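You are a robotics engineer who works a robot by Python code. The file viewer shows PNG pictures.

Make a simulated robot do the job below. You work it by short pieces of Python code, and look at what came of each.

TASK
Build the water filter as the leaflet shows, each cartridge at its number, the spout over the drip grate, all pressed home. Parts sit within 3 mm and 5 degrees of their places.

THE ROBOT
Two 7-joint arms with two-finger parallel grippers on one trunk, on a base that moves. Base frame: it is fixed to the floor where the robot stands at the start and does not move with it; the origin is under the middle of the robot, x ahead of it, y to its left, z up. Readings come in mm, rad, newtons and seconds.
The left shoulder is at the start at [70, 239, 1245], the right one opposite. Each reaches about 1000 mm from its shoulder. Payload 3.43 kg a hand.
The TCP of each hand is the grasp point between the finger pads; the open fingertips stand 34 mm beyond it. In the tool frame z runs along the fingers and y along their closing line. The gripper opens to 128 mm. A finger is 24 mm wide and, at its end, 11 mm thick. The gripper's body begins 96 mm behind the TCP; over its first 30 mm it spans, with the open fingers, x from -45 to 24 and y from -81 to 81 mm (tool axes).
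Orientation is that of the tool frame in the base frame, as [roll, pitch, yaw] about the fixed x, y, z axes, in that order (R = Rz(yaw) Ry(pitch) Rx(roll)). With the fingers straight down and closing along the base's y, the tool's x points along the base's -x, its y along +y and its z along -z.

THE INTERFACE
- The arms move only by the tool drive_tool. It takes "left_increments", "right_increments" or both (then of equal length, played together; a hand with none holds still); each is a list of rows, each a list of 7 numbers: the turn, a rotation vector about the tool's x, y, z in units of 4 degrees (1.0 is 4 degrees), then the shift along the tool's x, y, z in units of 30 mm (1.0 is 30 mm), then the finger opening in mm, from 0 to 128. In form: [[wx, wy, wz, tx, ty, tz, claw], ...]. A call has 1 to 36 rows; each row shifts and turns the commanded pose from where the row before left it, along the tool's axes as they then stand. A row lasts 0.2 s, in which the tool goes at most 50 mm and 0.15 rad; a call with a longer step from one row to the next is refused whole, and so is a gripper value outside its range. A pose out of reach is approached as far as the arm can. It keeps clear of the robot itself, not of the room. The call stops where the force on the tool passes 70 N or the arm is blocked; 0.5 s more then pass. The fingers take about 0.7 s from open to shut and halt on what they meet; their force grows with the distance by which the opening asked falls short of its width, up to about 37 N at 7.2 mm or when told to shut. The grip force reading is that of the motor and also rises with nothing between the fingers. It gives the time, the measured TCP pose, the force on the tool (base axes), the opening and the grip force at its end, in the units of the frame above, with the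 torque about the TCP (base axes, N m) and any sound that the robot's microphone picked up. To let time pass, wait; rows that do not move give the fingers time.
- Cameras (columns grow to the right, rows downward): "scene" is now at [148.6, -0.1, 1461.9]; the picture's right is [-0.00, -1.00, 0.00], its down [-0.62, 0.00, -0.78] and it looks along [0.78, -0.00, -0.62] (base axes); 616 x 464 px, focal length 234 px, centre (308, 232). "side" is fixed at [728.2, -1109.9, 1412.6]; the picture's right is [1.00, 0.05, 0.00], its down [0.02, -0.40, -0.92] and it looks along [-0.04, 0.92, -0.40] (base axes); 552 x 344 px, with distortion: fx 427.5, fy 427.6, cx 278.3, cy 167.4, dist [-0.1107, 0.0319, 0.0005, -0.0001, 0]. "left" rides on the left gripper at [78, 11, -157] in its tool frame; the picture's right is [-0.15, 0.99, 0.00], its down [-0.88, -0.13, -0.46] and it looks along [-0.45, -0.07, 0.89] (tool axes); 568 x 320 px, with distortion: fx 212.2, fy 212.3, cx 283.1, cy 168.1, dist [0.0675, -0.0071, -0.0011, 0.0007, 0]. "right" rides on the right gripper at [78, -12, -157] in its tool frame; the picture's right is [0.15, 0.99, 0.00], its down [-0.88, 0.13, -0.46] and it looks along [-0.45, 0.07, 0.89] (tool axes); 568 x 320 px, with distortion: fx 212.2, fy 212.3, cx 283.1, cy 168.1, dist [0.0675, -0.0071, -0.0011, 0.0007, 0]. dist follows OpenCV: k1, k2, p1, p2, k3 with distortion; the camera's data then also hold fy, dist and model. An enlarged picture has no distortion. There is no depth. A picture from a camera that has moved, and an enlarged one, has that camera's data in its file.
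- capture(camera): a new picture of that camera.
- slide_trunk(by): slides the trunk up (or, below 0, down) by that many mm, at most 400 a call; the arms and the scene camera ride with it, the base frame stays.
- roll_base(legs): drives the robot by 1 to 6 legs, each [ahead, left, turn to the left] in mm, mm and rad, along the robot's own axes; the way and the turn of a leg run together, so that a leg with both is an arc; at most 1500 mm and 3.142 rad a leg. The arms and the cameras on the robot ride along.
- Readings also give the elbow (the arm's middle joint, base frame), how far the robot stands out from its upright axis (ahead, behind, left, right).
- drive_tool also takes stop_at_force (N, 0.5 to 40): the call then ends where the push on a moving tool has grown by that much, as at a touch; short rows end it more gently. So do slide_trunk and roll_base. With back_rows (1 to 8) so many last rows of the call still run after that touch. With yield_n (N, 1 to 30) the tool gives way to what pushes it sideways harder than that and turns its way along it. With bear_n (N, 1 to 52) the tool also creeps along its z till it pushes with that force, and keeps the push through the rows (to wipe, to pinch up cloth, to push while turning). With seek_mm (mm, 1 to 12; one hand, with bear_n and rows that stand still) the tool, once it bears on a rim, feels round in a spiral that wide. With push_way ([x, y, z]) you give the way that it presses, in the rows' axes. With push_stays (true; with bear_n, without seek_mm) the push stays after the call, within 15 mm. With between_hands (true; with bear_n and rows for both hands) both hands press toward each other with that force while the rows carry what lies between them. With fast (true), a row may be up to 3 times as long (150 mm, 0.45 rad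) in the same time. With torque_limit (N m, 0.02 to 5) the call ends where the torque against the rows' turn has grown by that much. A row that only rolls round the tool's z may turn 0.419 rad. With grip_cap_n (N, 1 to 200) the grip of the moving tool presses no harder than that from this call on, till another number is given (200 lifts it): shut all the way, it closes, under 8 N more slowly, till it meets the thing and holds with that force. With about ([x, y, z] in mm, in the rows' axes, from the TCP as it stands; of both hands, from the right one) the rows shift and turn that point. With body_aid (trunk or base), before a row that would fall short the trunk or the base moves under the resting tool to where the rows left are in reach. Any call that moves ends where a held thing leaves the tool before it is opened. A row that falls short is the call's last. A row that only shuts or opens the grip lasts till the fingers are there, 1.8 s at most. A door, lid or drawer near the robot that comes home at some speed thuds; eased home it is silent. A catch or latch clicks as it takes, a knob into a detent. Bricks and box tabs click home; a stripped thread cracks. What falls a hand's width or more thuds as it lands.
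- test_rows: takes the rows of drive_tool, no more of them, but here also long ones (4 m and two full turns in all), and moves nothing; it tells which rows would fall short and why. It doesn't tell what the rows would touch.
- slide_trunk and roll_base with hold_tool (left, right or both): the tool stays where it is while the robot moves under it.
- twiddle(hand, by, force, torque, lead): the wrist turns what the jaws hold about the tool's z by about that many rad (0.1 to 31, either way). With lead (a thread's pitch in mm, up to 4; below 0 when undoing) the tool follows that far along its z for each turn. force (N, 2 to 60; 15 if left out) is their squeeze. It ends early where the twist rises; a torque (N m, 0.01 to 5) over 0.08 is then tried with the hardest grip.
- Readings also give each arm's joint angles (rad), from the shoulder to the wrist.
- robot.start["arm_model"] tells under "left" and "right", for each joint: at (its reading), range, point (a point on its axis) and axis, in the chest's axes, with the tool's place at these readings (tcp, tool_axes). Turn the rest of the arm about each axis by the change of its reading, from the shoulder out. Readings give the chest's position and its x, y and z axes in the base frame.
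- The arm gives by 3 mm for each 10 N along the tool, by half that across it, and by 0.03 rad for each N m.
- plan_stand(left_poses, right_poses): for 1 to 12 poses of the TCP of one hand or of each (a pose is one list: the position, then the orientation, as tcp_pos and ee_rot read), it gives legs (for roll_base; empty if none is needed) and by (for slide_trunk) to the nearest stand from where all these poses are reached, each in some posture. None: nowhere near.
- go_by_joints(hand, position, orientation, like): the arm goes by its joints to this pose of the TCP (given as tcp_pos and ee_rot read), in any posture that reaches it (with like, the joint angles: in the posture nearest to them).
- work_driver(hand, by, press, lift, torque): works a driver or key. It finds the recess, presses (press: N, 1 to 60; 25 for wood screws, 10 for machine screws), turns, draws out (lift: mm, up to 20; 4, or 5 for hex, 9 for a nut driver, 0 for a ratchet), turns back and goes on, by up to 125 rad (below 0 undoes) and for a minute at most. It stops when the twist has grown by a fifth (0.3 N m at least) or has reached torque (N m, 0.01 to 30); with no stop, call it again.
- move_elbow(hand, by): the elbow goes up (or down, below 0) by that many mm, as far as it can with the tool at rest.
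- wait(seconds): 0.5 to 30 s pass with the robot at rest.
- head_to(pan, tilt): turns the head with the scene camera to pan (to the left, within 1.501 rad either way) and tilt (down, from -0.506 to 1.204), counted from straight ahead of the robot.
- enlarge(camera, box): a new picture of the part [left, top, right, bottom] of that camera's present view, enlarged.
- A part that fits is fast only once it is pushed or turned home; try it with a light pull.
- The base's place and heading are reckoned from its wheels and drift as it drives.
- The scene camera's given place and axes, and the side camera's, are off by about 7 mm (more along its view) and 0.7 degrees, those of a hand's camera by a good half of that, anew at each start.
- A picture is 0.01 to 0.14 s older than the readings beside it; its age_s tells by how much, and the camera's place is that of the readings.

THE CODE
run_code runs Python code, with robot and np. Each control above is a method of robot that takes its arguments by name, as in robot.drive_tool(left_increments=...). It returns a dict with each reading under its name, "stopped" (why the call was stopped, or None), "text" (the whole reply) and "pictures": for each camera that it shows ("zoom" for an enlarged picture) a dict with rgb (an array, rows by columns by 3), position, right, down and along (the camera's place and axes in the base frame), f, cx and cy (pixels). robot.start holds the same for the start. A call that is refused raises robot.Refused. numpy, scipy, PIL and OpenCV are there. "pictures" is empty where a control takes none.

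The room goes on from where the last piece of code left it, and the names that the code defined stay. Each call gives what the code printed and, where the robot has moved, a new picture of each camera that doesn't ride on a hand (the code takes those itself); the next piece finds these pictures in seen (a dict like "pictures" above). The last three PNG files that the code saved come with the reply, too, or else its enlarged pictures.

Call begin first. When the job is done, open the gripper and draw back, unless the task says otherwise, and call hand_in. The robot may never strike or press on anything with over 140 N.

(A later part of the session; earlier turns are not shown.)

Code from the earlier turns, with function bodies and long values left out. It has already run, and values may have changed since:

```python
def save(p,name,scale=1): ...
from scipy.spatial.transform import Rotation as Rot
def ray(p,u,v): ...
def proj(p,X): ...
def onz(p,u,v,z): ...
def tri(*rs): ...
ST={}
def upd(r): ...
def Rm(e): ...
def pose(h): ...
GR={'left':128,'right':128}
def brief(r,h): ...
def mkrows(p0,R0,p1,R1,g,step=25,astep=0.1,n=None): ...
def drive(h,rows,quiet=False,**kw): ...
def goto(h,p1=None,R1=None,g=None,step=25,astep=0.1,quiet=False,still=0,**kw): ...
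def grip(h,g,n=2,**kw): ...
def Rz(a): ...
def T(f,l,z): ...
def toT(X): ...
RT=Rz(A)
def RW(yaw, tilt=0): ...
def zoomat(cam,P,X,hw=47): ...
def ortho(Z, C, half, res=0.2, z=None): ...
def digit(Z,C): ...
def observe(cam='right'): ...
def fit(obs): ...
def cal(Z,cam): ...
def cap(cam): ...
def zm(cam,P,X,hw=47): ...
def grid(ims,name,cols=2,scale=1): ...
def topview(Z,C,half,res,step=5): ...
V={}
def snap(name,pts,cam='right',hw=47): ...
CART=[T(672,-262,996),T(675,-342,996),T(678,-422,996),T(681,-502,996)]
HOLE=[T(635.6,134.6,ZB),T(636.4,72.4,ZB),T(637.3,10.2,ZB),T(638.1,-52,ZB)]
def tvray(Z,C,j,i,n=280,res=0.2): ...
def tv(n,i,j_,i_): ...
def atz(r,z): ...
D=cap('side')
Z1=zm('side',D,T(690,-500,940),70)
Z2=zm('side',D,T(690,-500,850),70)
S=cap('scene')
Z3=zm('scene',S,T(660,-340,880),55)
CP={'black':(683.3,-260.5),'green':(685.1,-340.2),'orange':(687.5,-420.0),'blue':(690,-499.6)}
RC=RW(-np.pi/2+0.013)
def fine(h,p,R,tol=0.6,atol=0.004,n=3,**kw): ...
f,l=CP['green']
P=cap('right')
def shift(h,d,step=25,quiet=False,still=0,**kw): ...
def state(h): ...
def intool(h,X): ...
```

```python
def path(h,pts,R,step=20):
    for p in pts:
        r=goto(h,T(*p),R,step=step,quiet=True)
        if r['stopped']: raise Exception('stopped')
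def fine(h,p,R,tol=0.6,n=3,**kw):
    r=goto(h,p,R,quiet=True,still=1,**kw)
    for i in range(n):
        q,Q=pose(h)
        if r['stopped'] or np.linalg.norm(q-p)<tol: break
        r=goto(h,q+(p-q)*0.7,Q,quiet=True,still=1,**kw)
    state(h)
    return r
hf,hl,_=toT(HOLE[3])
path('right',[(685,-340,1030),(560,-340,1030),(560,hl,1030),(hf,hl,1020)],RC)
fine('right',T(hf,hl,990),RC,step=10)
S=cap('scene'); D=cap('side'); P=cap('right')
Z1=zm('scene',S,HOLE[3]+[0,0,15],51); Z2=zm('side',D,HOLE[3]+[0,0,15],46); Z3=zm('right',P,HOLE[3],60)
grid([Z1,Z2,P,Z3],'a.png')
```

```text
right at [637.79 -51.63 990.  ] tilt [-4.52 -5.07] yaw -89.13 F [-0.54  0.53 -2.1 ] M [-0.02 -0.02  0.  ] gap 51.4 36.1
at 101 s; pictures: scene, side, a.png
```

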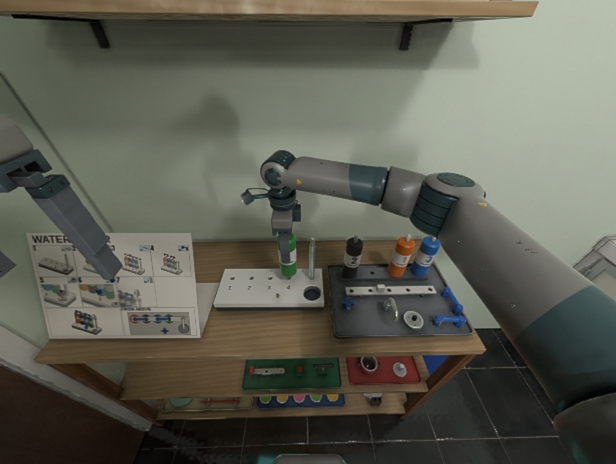

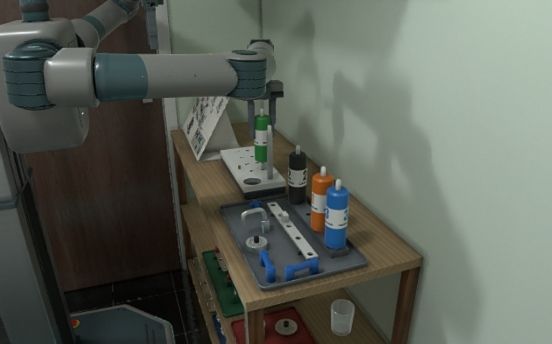

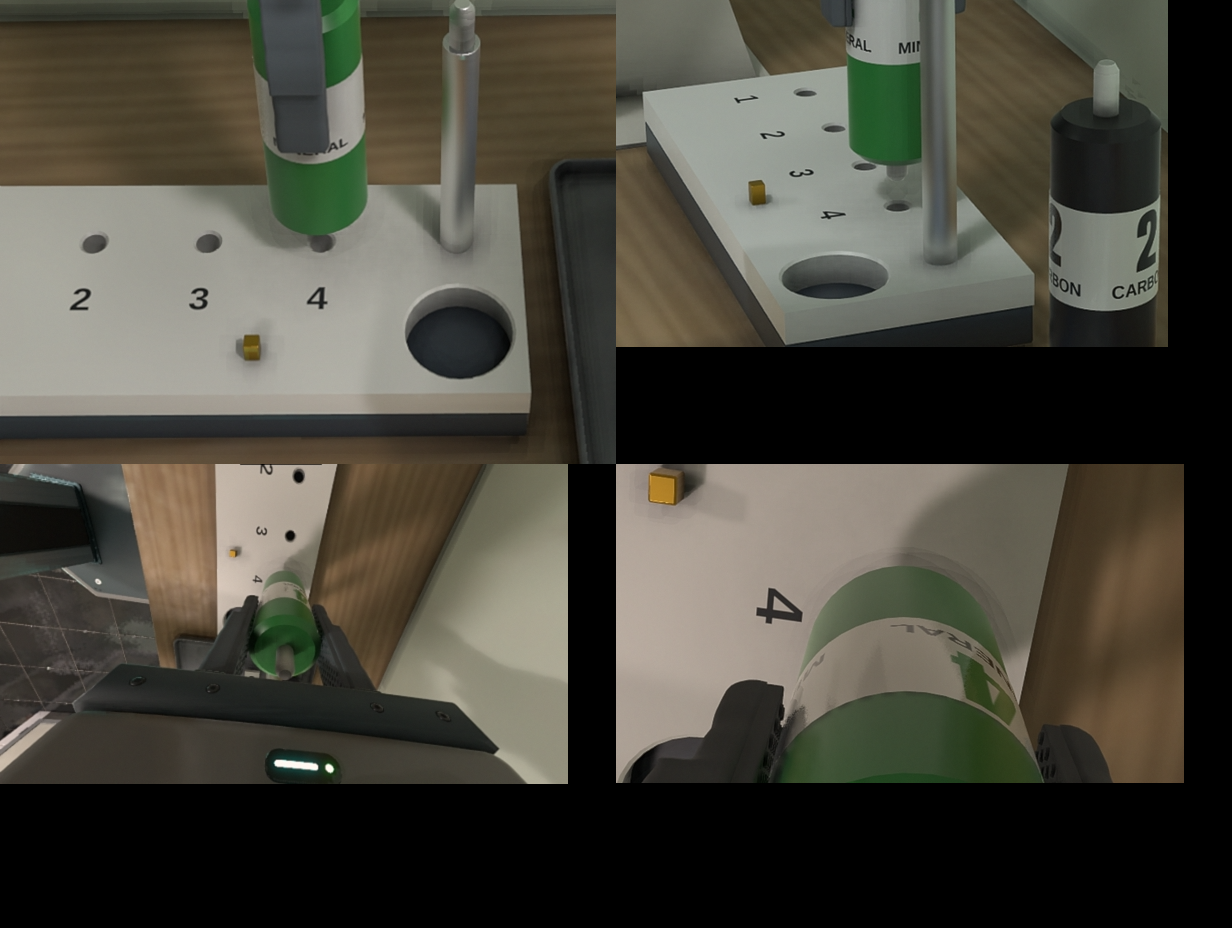

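```python
r=shift('right',[0.7,0,-10],step=5,quiet=True); state('right')
r=shift('right',[0,0,-30],step=2,stop_at_force=5); state('right')
def look(X,name='a.png',hw=(51,46),extra=[]):
    S=cap('scene'); D=cap('side')
    Z1=zm('scene',S,X,hw[0]); Z2=zm('side',D,X,hw[1]); grid([Z1,Z2]+extra,name); return Z1,Z2
look(HOLE[3]+[0,0,15]);
```

```text
right at [638.36 -52.92 980.6 ] tilt [-4.52 -5.07] yaw -89.13 F [ 0.33  0.3  -2.5 ] M [0.   0.   0.02] gap 51.4 36.3
right t 104.5 stop stopped in row 9 (right hand): the force on the tool changed by as much as was asked; the commanded pose now lies on the row's line, as far along as the tool got pos [614.7 182.3 966. ] rot [-3.135, -0.002, 1.954] F [-0.7  0.4 -6. ] M [0.08 0.03 0.05] gap 51.4 gf 36.3
   >> right joints allow a turn about the tool's z of: [3.316, -2.618] | stops so far: 1 | stopped in row 9 (right hand): the force on the tool changed by as much as was asked; the commanded pose now lies on the row's line, as far along as the tool got
right at [639.02 -52.32 966.  ] tilt [-6.62  1.91] yaw -89.24 F [-0.51  0.63 -6.  ] M [ 0.09 -0.    0.05] gap 51.4 36.3
at 104 s; pictures: scene, side, a.png
```

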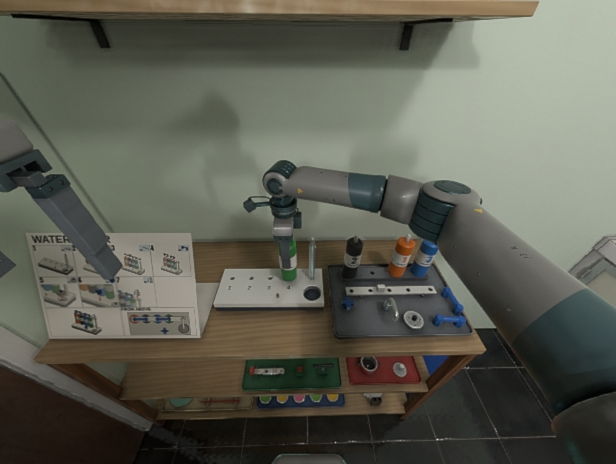

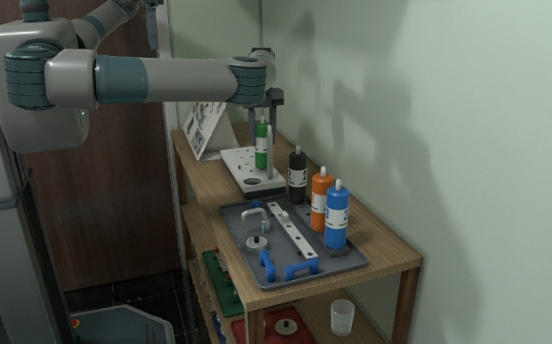

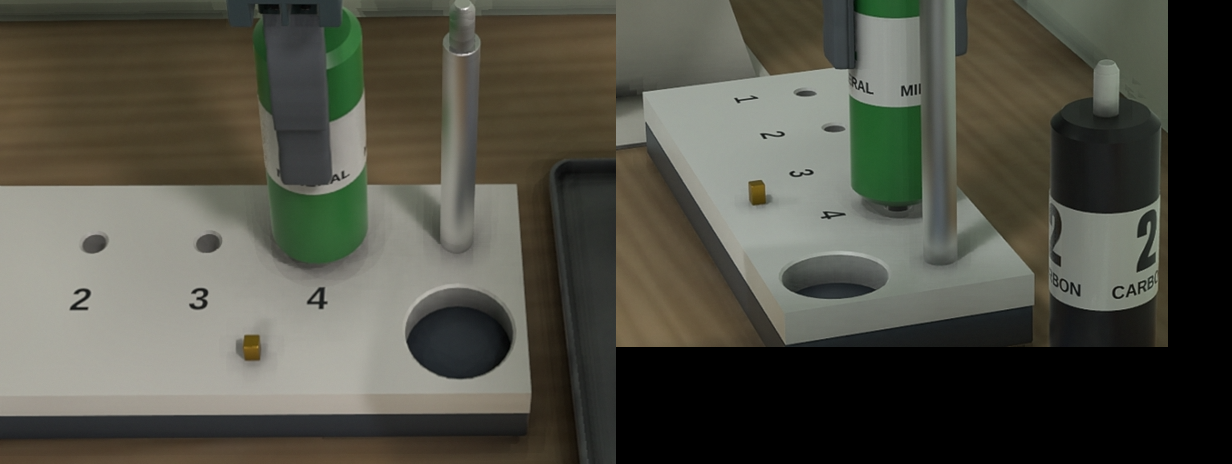

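```python
for i in range(7):
    r=shift('right',[0,0,-3],step=1.5,still=2,quiet=True); state('right')
    ex=[l for l in r['text'].split('\n') if 'sound' in l or 'click' in l]
    if ex: print(ex)
    if ST['right_ft_force'][2]>22: break
look(HOLE[3]+[0,0,15]);
```

```text
right at [638.12 -50.79 966.1 ] tilt [-2.59 -0.04] yaw -89.13 F [-0.95  1.98 -0.5 ] M [ 0.23  0.18 -0.01] gap 51.4 36.3
right at [638.29 -51.72 963.1 ] tilt [ 0.47 -4.99] yaw -89.3 F [-0.32  1.95  2.8 ] M [0.16 0.1  0.02] gap 51.4 36.7
right at [638.17 -52.31 963.8 ] tilt [ 0.45 -2.99] yaw -89.19 F [-0.37  2.08  5.6 ] M [0.2  0.1  0.02] gap 51.4 36.2
right at [637.54 -52.28 961.1 ] tilt [ 0.45 -2.99] yaw -89.19 F [-1.38  0.86  9.6 ] M [0.21 0.12 0.  ] gap 51.4 36.6
right at [637.35 -51.67 957.5 ] tilt [-4.57 -2.06] yaw -89.24 F [-2.1   1.78  8.9 ] M [ 0.23  0.25 -0.04] gap 51.4 35.9
right at [637.95 -50.94 957.2 ] tilt [-1.58 -1.03] yaw -89.07 F [-3.36  1.3  15.  ] M [0.2  0.13 0.01] gap 51.4 36.4
right at [637.95 -50.94 957.2 ] tilt [ 0.62 -1.99] yaw -89.19 F [-2.76 -0.21 21.3 ] M [ 0.16  0.19 -0.05] gap 51.4 35.8
at 111 s; pictures: scene, side, a.png
```

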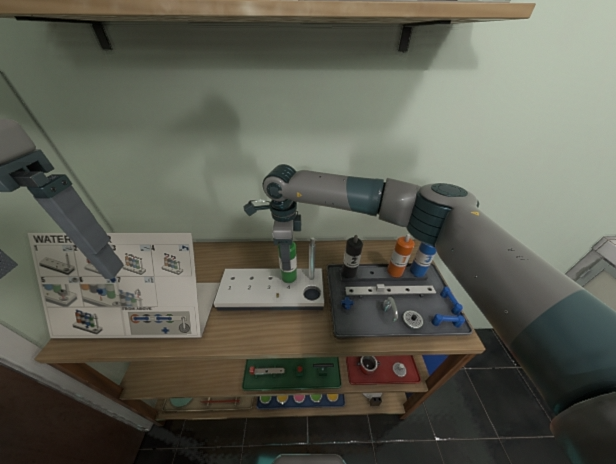

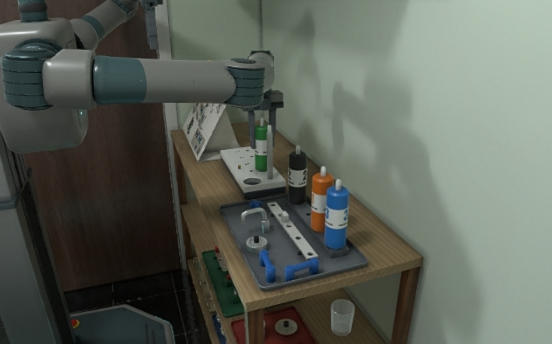

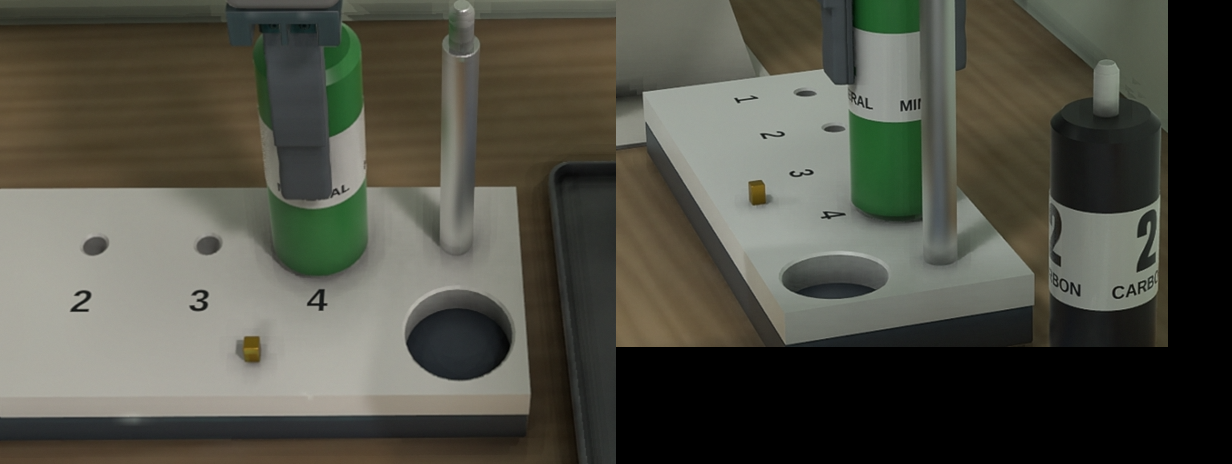

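```python
r=shift('right',[0,0,-3.5],step=1.5,still=2,quiet=True); state('right')
r=shift('right',[0,0,9],step=3,still=1,quiet=True); state('right')
grip('right',85,quiet=True); state('right')
shift('right',[0,0,125],step=15,quiet=True); state('right')
P=snap('g1',{'tip':T(638,-52,1019),'post':T(640,-128,1019)})
grid([topview(V['g1']['tip'],T(638,-52,1019),14,0.1),topview(V['g1']['post'],T(640,-128,1019),14,0.1),topview(V['b1']['post'],T(640,-128,1019),14,0.1)],'b.png',3)
print(toT(V['g1']['P']['position']),toT(V['b1']['P']['position']))
look(HOLE[3]+[0,0,15]);
```

```text
right at [637.73 -50.96 957.1 ] tilt [ 0.62 -1.99] yaw -89.19 F [-3.93 -0.19 27.6 ] M [ 0.14  0.17 -0.01] gap 51.4 36.4
right at [637.64 -50.92 957.1 ] tilt [ 0.62 -1.99] yaw -89.19 F [-1.6   2.23 11.7 ] M [ 0.18  0.06 -0.02] gap 51.4 36.6
right at [636.94 -51.62 958.  ] tilt [-0.56 -2.01] yaw -89.19 F [ 0.47 -0.18  0.3 ] M [0.04 0.04 0.01] gap 85.1 0.1
right at [ 638.23  -52.44 1075.4 ] tilt [-0.59 -0.01] yaw -89.19 F [ 0.26 -0.42  0.  ] M [ 0.01 -0.    0.01] gap 85.1 0.0
[ 626.21   28.23 1240.47] [ 553.46  -81.35 1242.27]
at 117 s; pictures: scene, side, b.png, a.png
```

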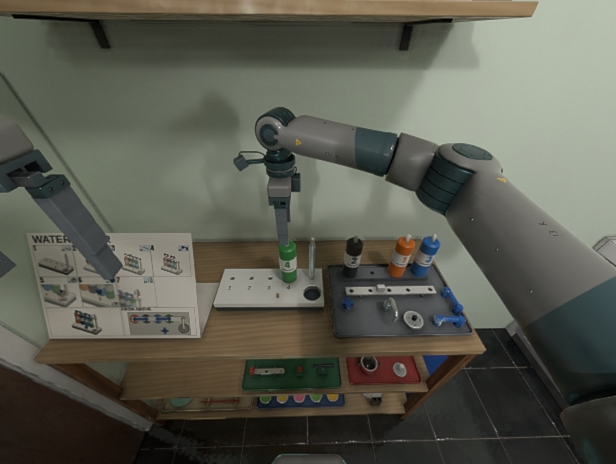

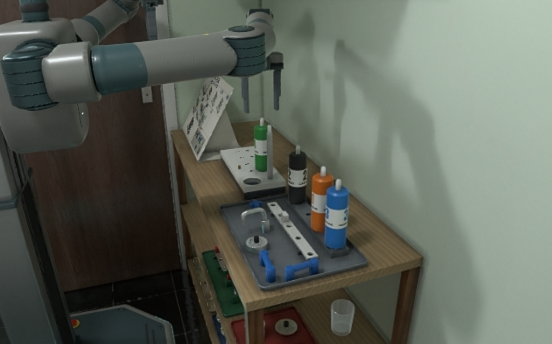

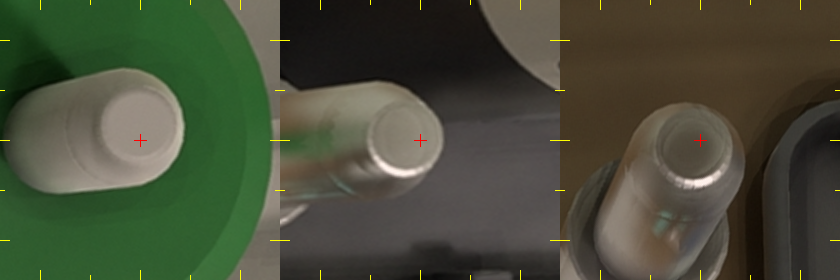

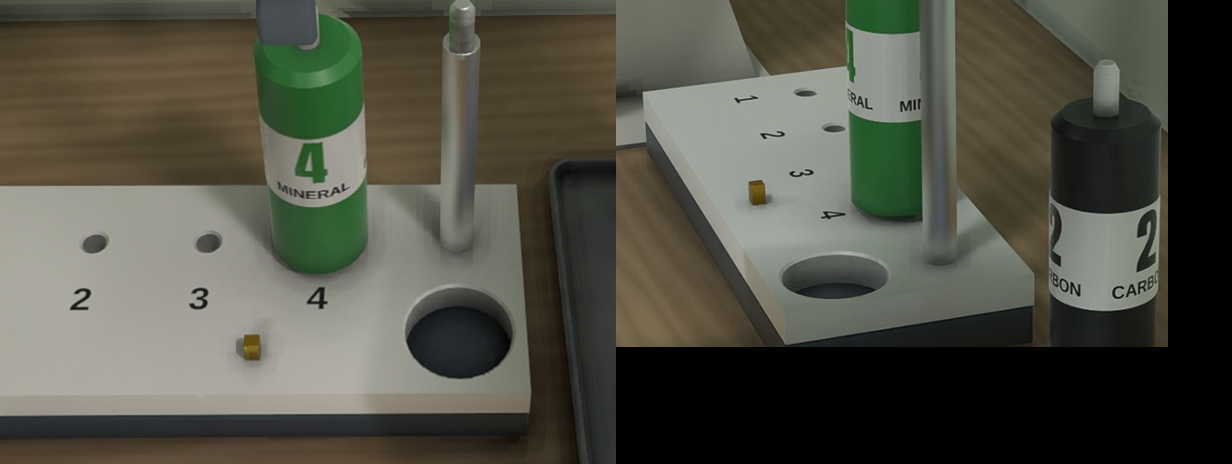

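```python
def sounds(r):
    known=('clock','left_','right_','trunk travel','robot x','stands out','chest ','head pan','right joints','left joints','stops so far')
    ex=[l for l in r['text'].split('\n') if l.strip() and not l.startswith(known)]
    if ex: print('   >>',' | '.join(ex))
def pickcart(nm):
    f,l=CP[nm]
    q=toT(pose('right')[0]); GR['right']=85
    path('right',[(q[0],q[1],1085),(f,l,1085)],RC,25)
    fine('right',T(f,l,1045),RC)
    r=goto('right',T(f,l,945),RC,step=12,stop_at_force=8,quiet=True)
    if r['stopped']: raise Exception('touch')
    fine('right',T(f,l,935),RC)
    grip('right',0,n=3,quiet=True); state('right')
    off=T(f,l,807)-pose('right')[0]; tipT=pose('right')[1].T@off
    r=shift('right',[0,0,25],step=5,stop_at_force=20,still=2,quiet=True); state('right')
    if r['stopped'] or not 49<ST['right_finger_gap']<54: raise Exception('lift')
    print('tip in tool',tipT)
    return tipT
def hovercart(nm,k,tipT):
    f,l=CP[nm]; hf,hl,_=toT(HOLE[k])
    path('right',[(f,l,1030),(560,l,1030),(560,hl,1030),(hf,hl,1020)],RC)
    fine('right',T(hf,hl,982),RC,step=10)
    p,R=pose('right'); print('tip vs hole',toT(p+R@tipT-HOLE[k]))
    look(HOLE[k]+[0,0,15])
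tipT=pickcart('blue'); hovercart('blue',2,tipT)
```

```text
right at [ 689.77 -498.89 1045.1 ] tilt [ 1.6  -0.98] yaw -89.3 F [-0.31 -0.52  0.2 ] M [ 0.02 -0.03 -0.01] gap 85.1 0.0
right at [ 689.35 -499.7   935.2 ] tilt [ 1.6  -0.98] yaw -89.3 F [1.07 0.55 0.9 ] M [ 0.    0.   -0.02] gap 85.1 0.1
right at [ 689.45 -499.73  935.1 ] tilt [-0.58 -1.01] yaw -89.3 F [-0.27 -0.97  0.6 ] M [-0.   -0.03 -0.02] gap 51.6 36.7
right at [ 689.57 -499.14  958.7 ] tilt [-0.58 -1.01] yaw -89.3 F [ 1.25 -0.38 -2.1 ] M [-0.03 -0.05  0.01] gap 51.6 36.8
tip in tool [  0.25   0.63 128.1 ]
right at [637.     9.39 981.7 ] tilt [-5.61  0.92] yaw -89.19 F [-0.02  0.22 -2.3 ] M [0.06 0.02 0.  ] gap 51.6 37.4
tip vs hole [-0.39 -0.43 10.1 ]
at 149 s; pictures: scene, side, a.png
```

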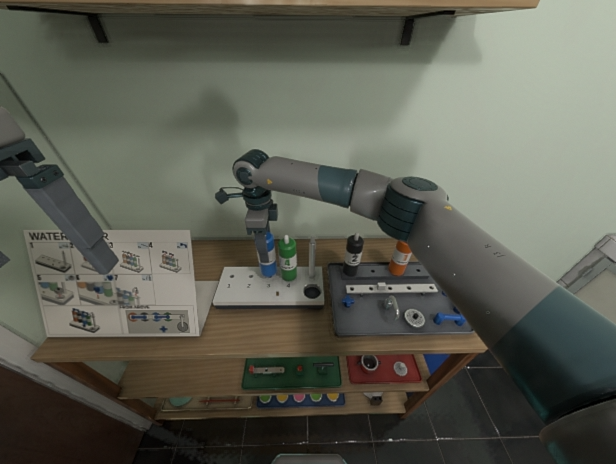

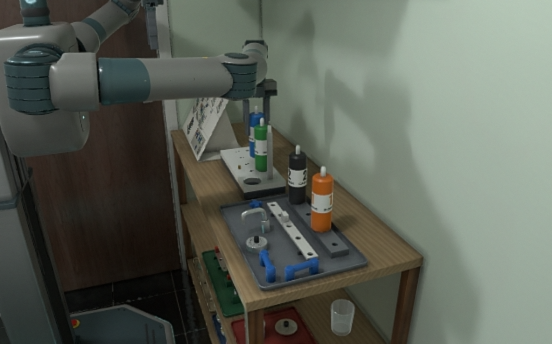

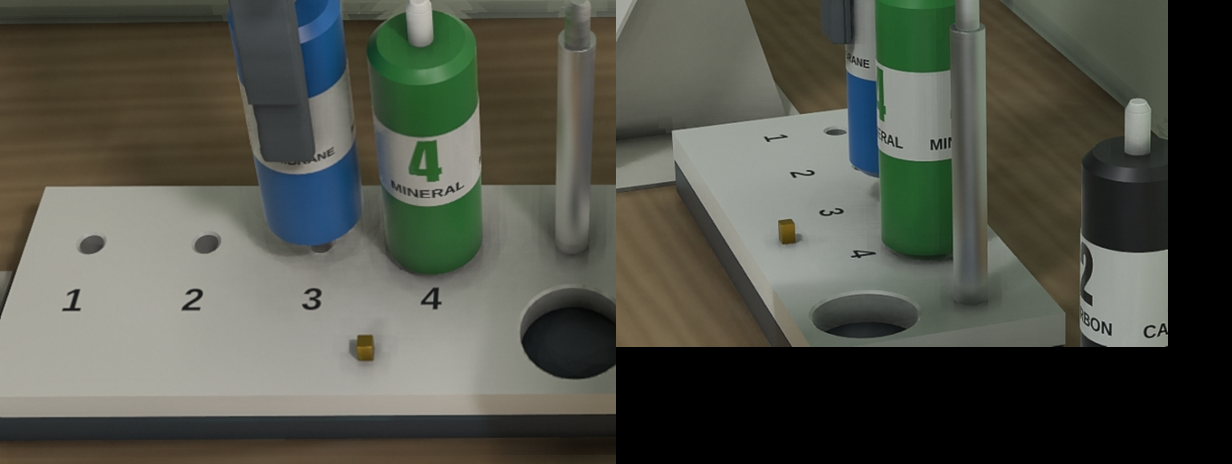

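```python
def press(h,zmin,fmax,dz=3,rim=None,nmax=18,dirv=(0,0,-1)):
    # small steps down; ends at fmax, or below zmin; rim=(z,f): too much force above z means it sits on a rim
    for i in range(nmax):
        r=shift(h,np.array(dirv)*dz,step=dz/2+0.01,still=2,quiet=True); sounds(r)
        q=toT(pose(h)[0]); F=toT(ST[h+'_ft_force']); print('  ',q,'F',F,'M',toT(ST[h+'_moment']))
        if rim and q[2]>rim[0] and F[2]>rim[1]: print('RIM'); return False
        if F[2]>fmax: return True
        if q[2]<zmin: print('deep'); return False
    return False
def unload(h,ftarget=3,dirv=(0,0,1)):
    for i in range(8):
        F=ST[h+'_ft_force'][2]
        if F<ftarget+1.5: break
        shift(h,np.array(dirv)*min(6,max(1.5,(F-ftarget)*0.35)),step=3,still=2,quiet=True)
    state(h)
def seatcart(k):
    shift('right',[0,0,-5],step=3,still=1,quiet=True)
    ok=press('right',950,26,rim=(968,6))
    if not ok or abs(pose('right')[0][2]-957.3)>2: raise Exception('check')
    unload('right'); grip('right',85,quiet=True)
    shift('right',[0,0,120],step=15,quiet=True); state('right')
    look(HOLE[k]+[0,0,15])
seatcart(2)
```

```text
[636.48  11.09 973.5 ] F [-0.62  0.35 -2.3 ] M [ 0.02 -0.01  0.01]
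   [638.18  10.22 970.6 ] F [-1.88 -0.99 -1.1 ] M [-0.1   0.13  0.01]
   [636.51   9.79 969.8 ] F [-1.34 -1.52  1.5 ] M [-0.19 -0.02 -0.03]
   [638.08   8.86 965.9 ] F [-0.64 -1.36  0.4 ] M [-0.05  0.07  0.03]
   [637.71   9.   964.1 ] F [-0.65 -0.29  5.2 ] M [-0.12  0.16  0.  ]
   [637.89   9.47 962.5 ] F [-0.91 -1.79  8.8 ] M [-0.18  0.15  0.  ]
   [637.23  10.26 961.7 ] F [-0.97 -1.66 11.8 ] M [-0.17  0.16 -0.02]
   >> heard: snap
   [637.35   9.46 960.2 ] F [ 0.16 -2.64 11.4 ] M [-0.22  0.14 -0.01]
   [637.17   9.   960.1 ] F [-2.9  -1.66 17.2 ] M [-0.21  0.13  0.02]
   [636.89   9.11 960.1 ] F [-2.23 -3.53 23.4 ] M [-0.21  0.09 -0.01]
   [637.02   9.16 960.1 ] F [-3.97 -5.54 30.6 ] M [-0.23  0.12 -0.02]
Traceback (most recent call last):
  File "code26", line 24, in <module>
    seatcart(2)
    ~~~~~~~~^^^
  File "code26", line 20, in seatcart
    if not ok or abs(pose('right')[0][2]-957.3)>2: raise Exception('check')
                                                   ^^^^^^^^^^^^^^^^^^^^^^^^
Exception: check
at 160 s; pictures: scene, side
```

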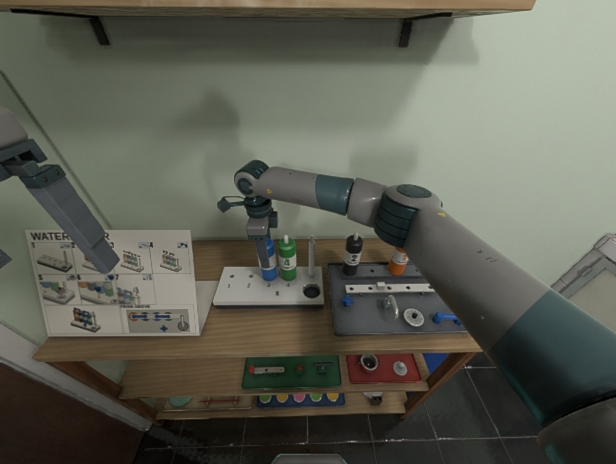

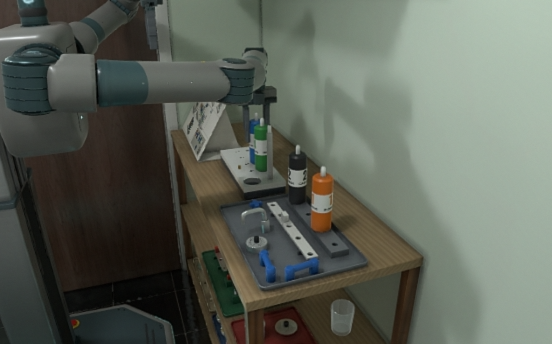

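```python
unload('right'); grip('right',85,quiet=True)
shift('right',[0,0,125],step=15,quiet=True); state('right'); print(ST['chest position'],ST['chest axes'],ST['trunk travel left (down, up)'])
goto('right',T(560,-150,1100),RC,quiet=True)
Z1,Z2=look(T(638,-30,930),hw=(51,60))
Z3=zm('scene',cap('scene'),T(638,-50,1000),51); save(Z3,'b.png',2)
```

```text
right at [637.5   9.3 960.1] tilt [-4.53 -4.07] yaw -89.07 F [-4.02 -2.62  4.4 ] M [-0.13  0.08  0.02] gap 51.6 36.6
right at [ 636.63    7.6  1082.3 ] tilt [-0.59 -0.01] yaw -89.13 F [ 0.03 -0.76  0.1 ] M [-0.01  0.    0.  ] gap 85.7 0.1
[51.5, -116.9, 1240.7] [[0.9281, 0.3722, -0.0039], [-0.3723, 0.9281, -0.0021], [0.0029, 0.0034, 1.0]] [-721.0, 219.0]
at 168 s; pictures: scene, side, a.png, b.png
```

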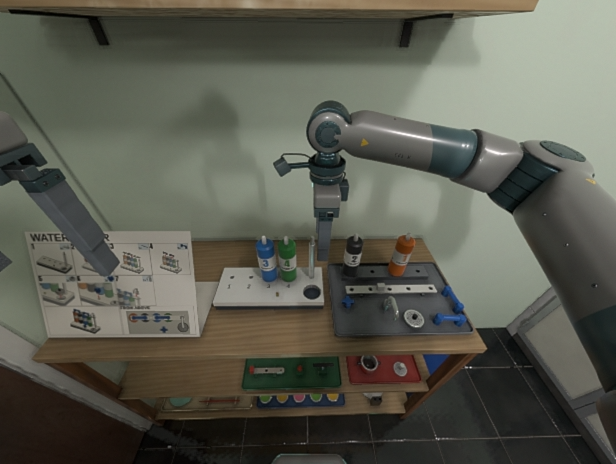

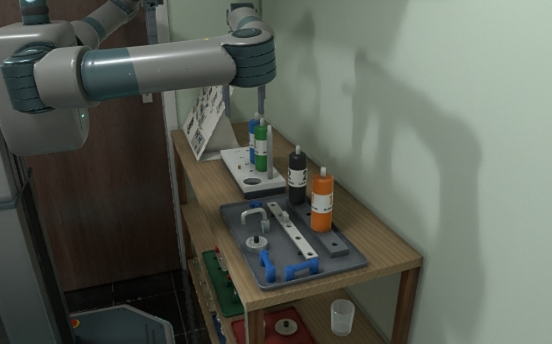

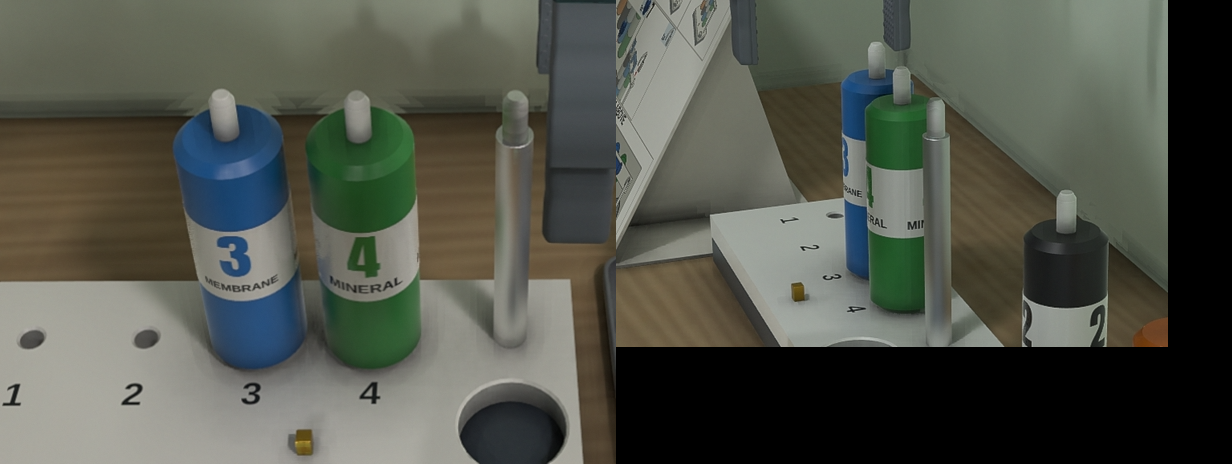

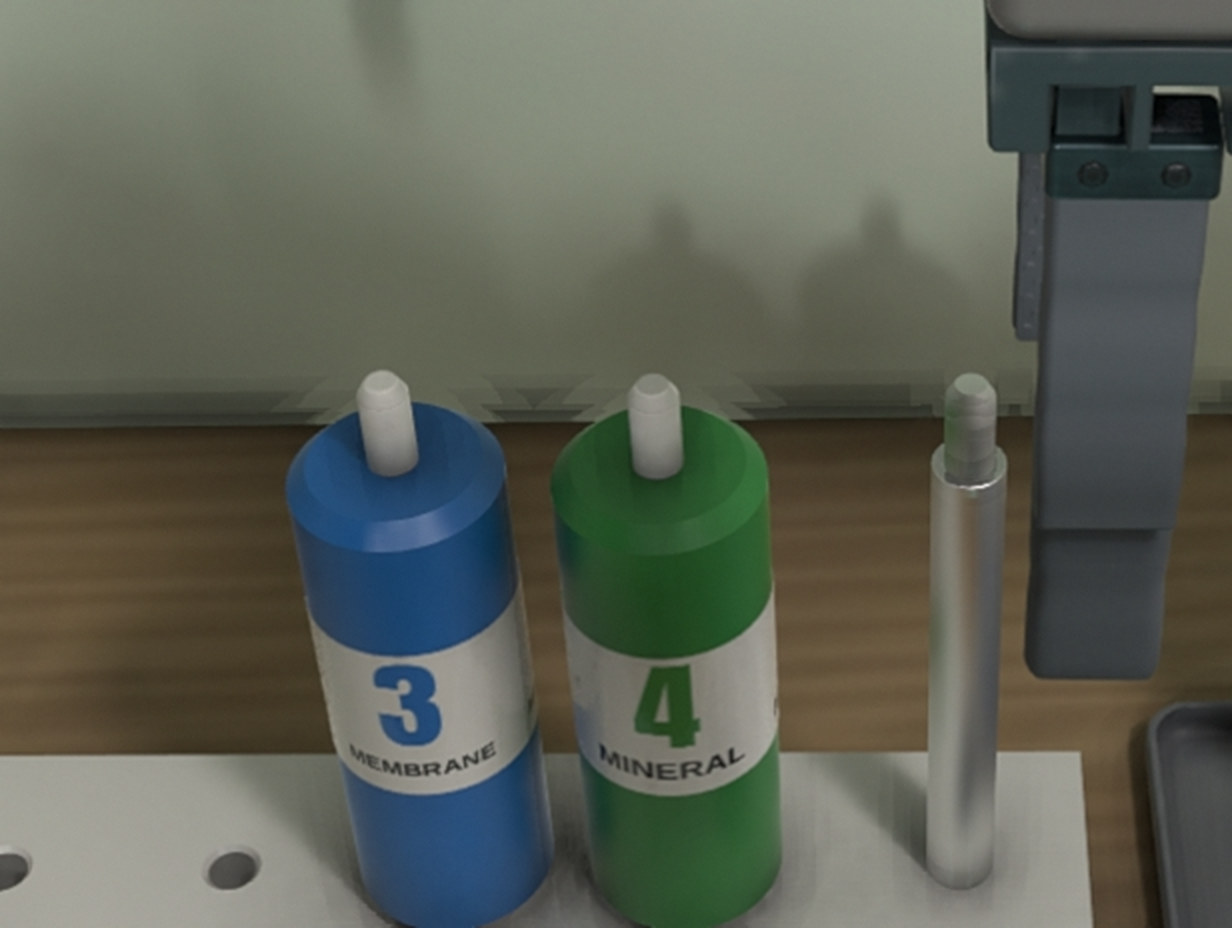

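```python
TIP={'t2':T(637.3,10.2,1019),'t3':T(638.1,-52,1019),'post':T(639.5,-127,1019)}
goto('right',T(620,-55,1120),RW(0),g=128,quiet=True); snap('m1',TIP)
goto('right',T(640,-60,1120),RW(-np.pi/2),quiet=True); snap('m2',TIP)
goto('right',T(650,-55,1120),RW(-np.pi),quiet=True); snap('m3',TIP)
grid([topview(V[n][k],TIP[k],14,0.1) if k in V[n] else np.zeros((280,280,3)) for n in('m1','m2','m3') for k in TIP],'a.png',3)
for n in('m1','m2','m3'): print(toT(V[n]['P']['position']))
goto('right',T(640,-60,1120),RW(-np.pi/2),quiet=True);
```

```text
[ 544.81  -64.95 1283.97]
[ 630.32   18.28 1283.67]
[ 730.11  -43.95 1282.37]
at 185 s; pictures: scene, side, a.png
```

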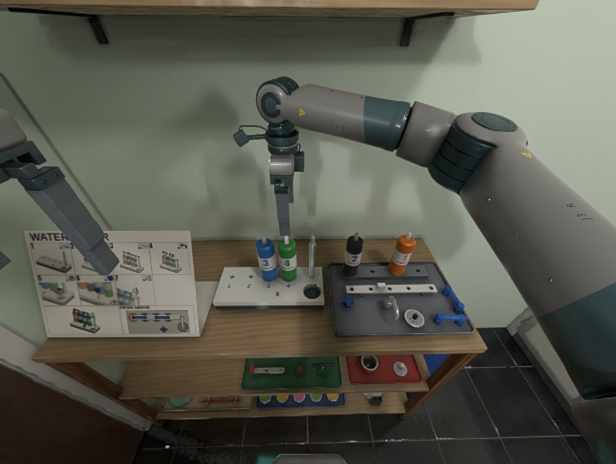

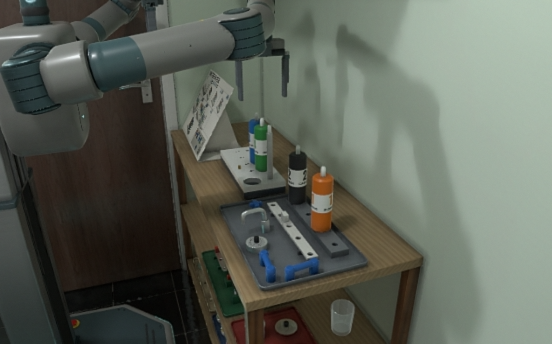

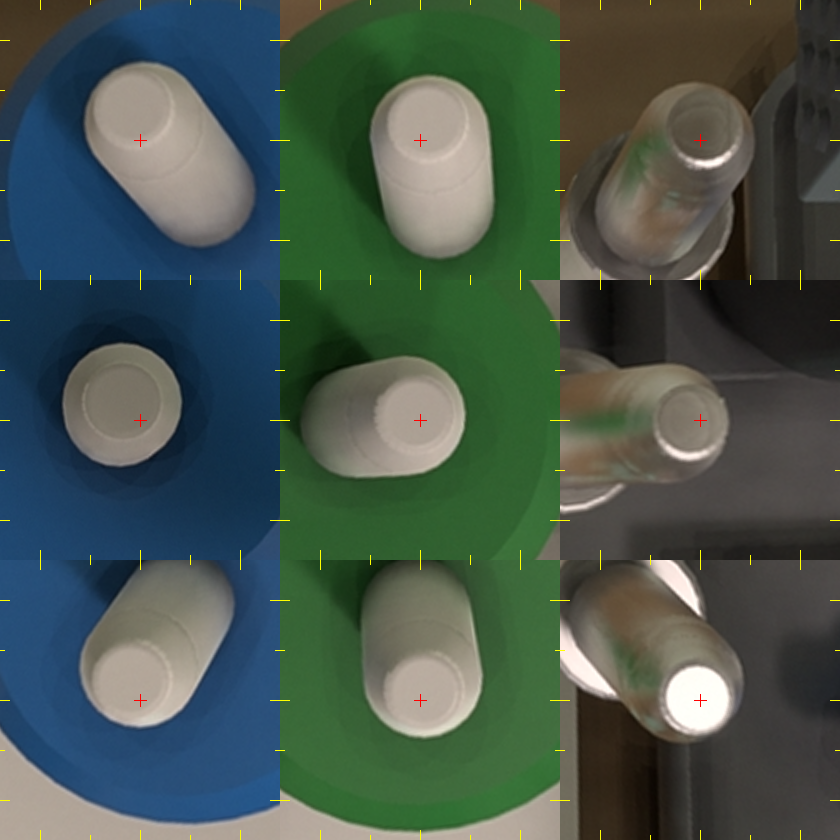

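```python
tipT=pickcart('black'); hovercart('black',1,tipT)
```

```text
right at [ 684.98 -260.42 1043.5 ] tilt [-0.49 -5.01] yaw -88.79 F [ 0.65 -0.25  0.3 ] M [ 0.01 -0.01  0.03] gap 85.1 0.0
right at [ 683.18 -260.37  934.7 ] tilt [-3.59 -0.05] yaw -89.19 F [ 0.02  0.32 -0.4 ] M [0.01 0.02 0.02] gap 85.1 0.1
right at [ 682.58 -260.24  933.9 ] tilt [1.58 2.01] yaw -89.53 F [-1.83  0.82 -0.7 ] M [0.05 0.19 0.01] gap 51.5 36.9
right at [ 683.98 -260.25  960.7 ] tilt [ 5.6  -0.95] yaw -89.47 F [ 0.35  0.08 -2.6 ] M [-0.01 -0.01 -0.02] gap 51.5 37.0
tip in tool [ -0.52   0.51 126.9 ]
right at [636.32  72.61 982.3 ] tilt [4.56 3.05] yaw -89.42 F [ 0.16 -0.7  -2.3 ] M [ 0.02 -0.01 -0.02] gap 51.6 36.8
tip vs hole [ 1.01  0.09 11.9 ]
at 212 s; pictures: scene, side, a.png
```

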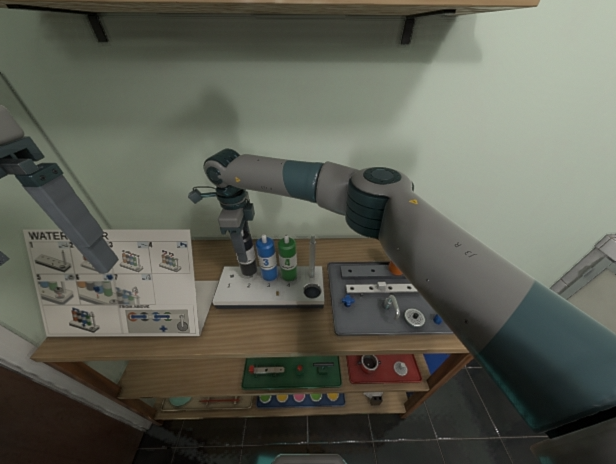

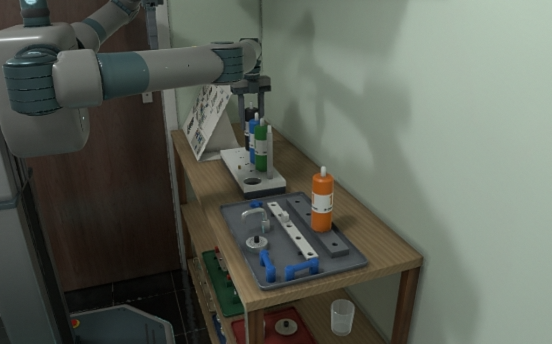

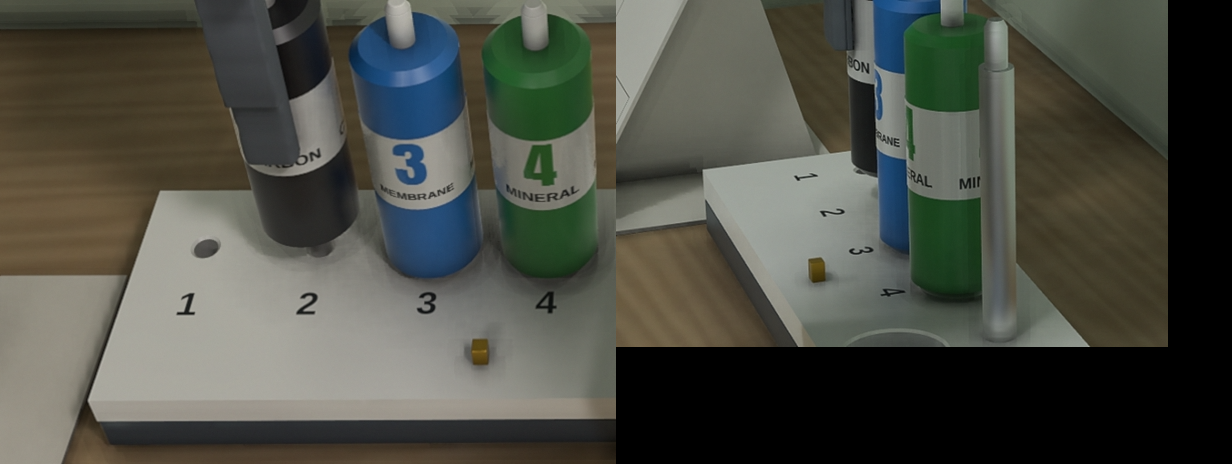

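```python
def press(h,zmin,fmax,dz=3,rim=None,nmax=18,kl=0.15):
    for i in range(nmax):
        F=toT(ST[h+'_ft_force']); d=np.array([0,0,-dz],float)
        d[:2]=np.where(np.abs(F[:2])>1.0,np.clip(F[:2]*kl,-0.6,0.6),0)
        r=shift(h,d,step=dz/2+0.3,still=2,quiet=True); sounds(r)
        q=toT(pose(h)[0]); F=toT(ST[h+'_ft_force']); print('  ',q,'F',F,'M',toT(ST[h+'_moment']))
        if rim and q[2]>rim[0] and F[2]>rim[1]: print('RIM'); return False
        if F[2]>fmax: return True
        if q[2]<zmin: print('deep'); return False
    return False
def seatcart(k):
    shift('right',[0,0,-5],step=3,still=1,quiet=True)
    ok=press('right',950,24,rim=(969,6))
    if not ok or abs(pose('right')[0][2]-958.5)>3: raise Exception('check')
    unload('right'); grip('right',85,quiet=True)
    shift('right',[0,0,120],step=15,quiet=True); state('right')
    look(HOLE[k]+[0,0,15])
shift('right',[-0.7,0,0],quiet=True)
seatcart(1)
S=cap('scene');D=cap('side')
X,e=tri(ray(S,190,231),ray(D,234,89)); print(toT(X),e)
```

```text
[636.79  73.28 974.3 ] F [-0.2  -0.24 -2.7 ] M [ 0.   -0.05 -0.01]
   [633.66  71.28 971.  ] F [ 0.97 -0.81 -2.2 ] M [-0.06 -0.02  0.03]
   [636.17  72.78 968.7 ] F [-0.39 -2.1   0.1 ] M [-0.27  0.13 -0.02]
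   [636.67  72.69 967.9 ] F [-0.   -1.39  3.1 ] M [-0.17  0.03  0.  ]
   [636.28  72.52 963.5 ] F [-0.46 -2.29  1.7 ] M [-0.25  0.05 -0.01]
   [635.43  72.53 963.2 ] F [-0.54 -1.4   7.5 ] M [-0.2   0.09  0.  ]
   [634.41  71.85 962.2 ] F [-0.63 -0.51 11.1 ] M [-0.25  0.08  0.01]
   >> heard: snap
   [633.97  71.27 958.8 ] F [-0.11 -1.67  9.2 ] M [-0.2   0.09 -0.01]
   [635.43  71.99 958.1 ] F [-3.   -2.48 15.7 ] M [-0.18  0.15  0.03]
   [634.96  70.78 958.  ] F [-1.54 -2.3  21.  ] M [-0.07  0.09 -0.02]
   [634.93  70.68 958.  ] F [-1.24 -2.63 25.1 ] M [-0.05  0.17  0.01]
right at [635.06  70.74 958.  ] tilt [2.56 4.02] yaw -89.47 F [-1.12 -0.96  3.  ] M [-0.02  0.05  0.01] gap 51.6 36.8
right at [ 634.55   69.97 1076.5 ] tilt [0.57 2.01] yaw -89.47 F [ 0.24 -0.2  -0.7 ] M [ 0.03  0.02 -0.05] gap 85.5 0.1
[ 607.57  186.66 1060.33] [1.94 1.94]
at 230 s; pictures: scene, side, a.png
```

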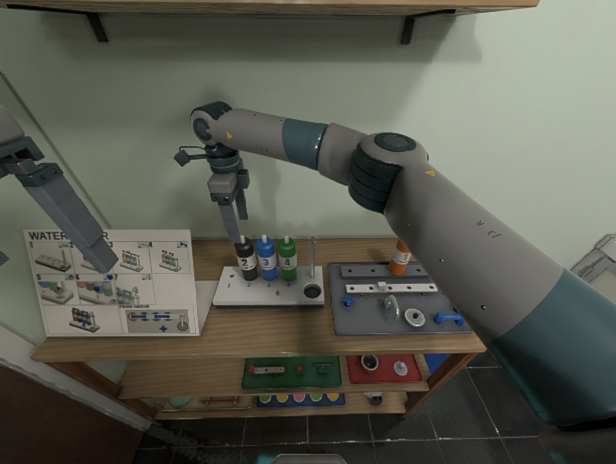

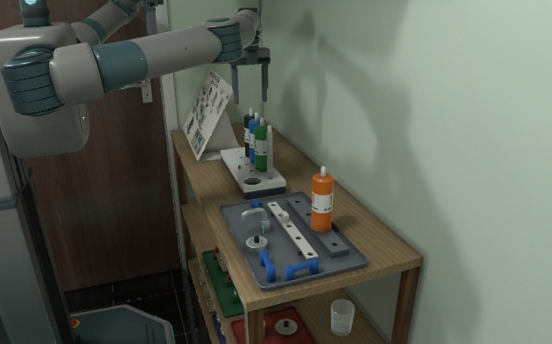

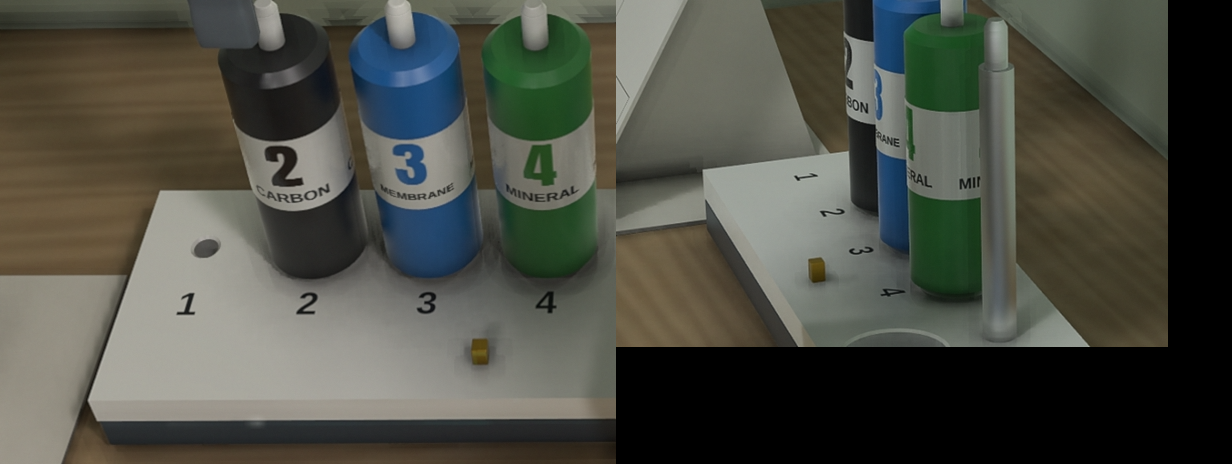

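```python
tipT=pickcart('orange'); hovercart('orange',0,tipT)
S=cap('scene'); save(zm('scene',S,T(620,190,1080),70),'b.png',1.5)
```

```text
right at [ 687.14 -420.22 1045.4 ] tilt [5.58 1.06] yaw -89.42 F [0.09 0.5  0.3 ] M [-0.01  0.    0.03] gap 85.5 0.1
right at [ 687.63 -419.23  935.4 ] tilt [-6.51 -8.07] yaw -89.42 F [ 0.15 -0.17 -0.1 ] M [ 0.    0.01 -0.01] gap 85.5 0.1
right at [ 687.83 -419.84  935.6 ] tilt [-7.54 -5.08] yaw -89.42 F [-0.79 -0.66  0.1 ] M [-0.12 -0.03 -0.03] gap 51.3 36.8
right at [ 687.89 -419.12  958.9 ] tilt [ 0.64 -4.99] yaw -89.42 F [-0.08  0.35 -2.  ] M [ 0.01  0.01 -0.01] gap 51.3 36.5
tip in tool [  0.49   0.65 128.6 ]
right at [630.55 130.19 999.9 ] tilt [7.59 4.  ] yaw -89.99 F [-0.06  0.67 -2.4 ] M [-0.02 -0.02 -0.02] gap 51.3 36.9
tip vs hole [-3.42 -3.41 27.81]
at 261 s; pictures: scene, side, a.png, b.png
```

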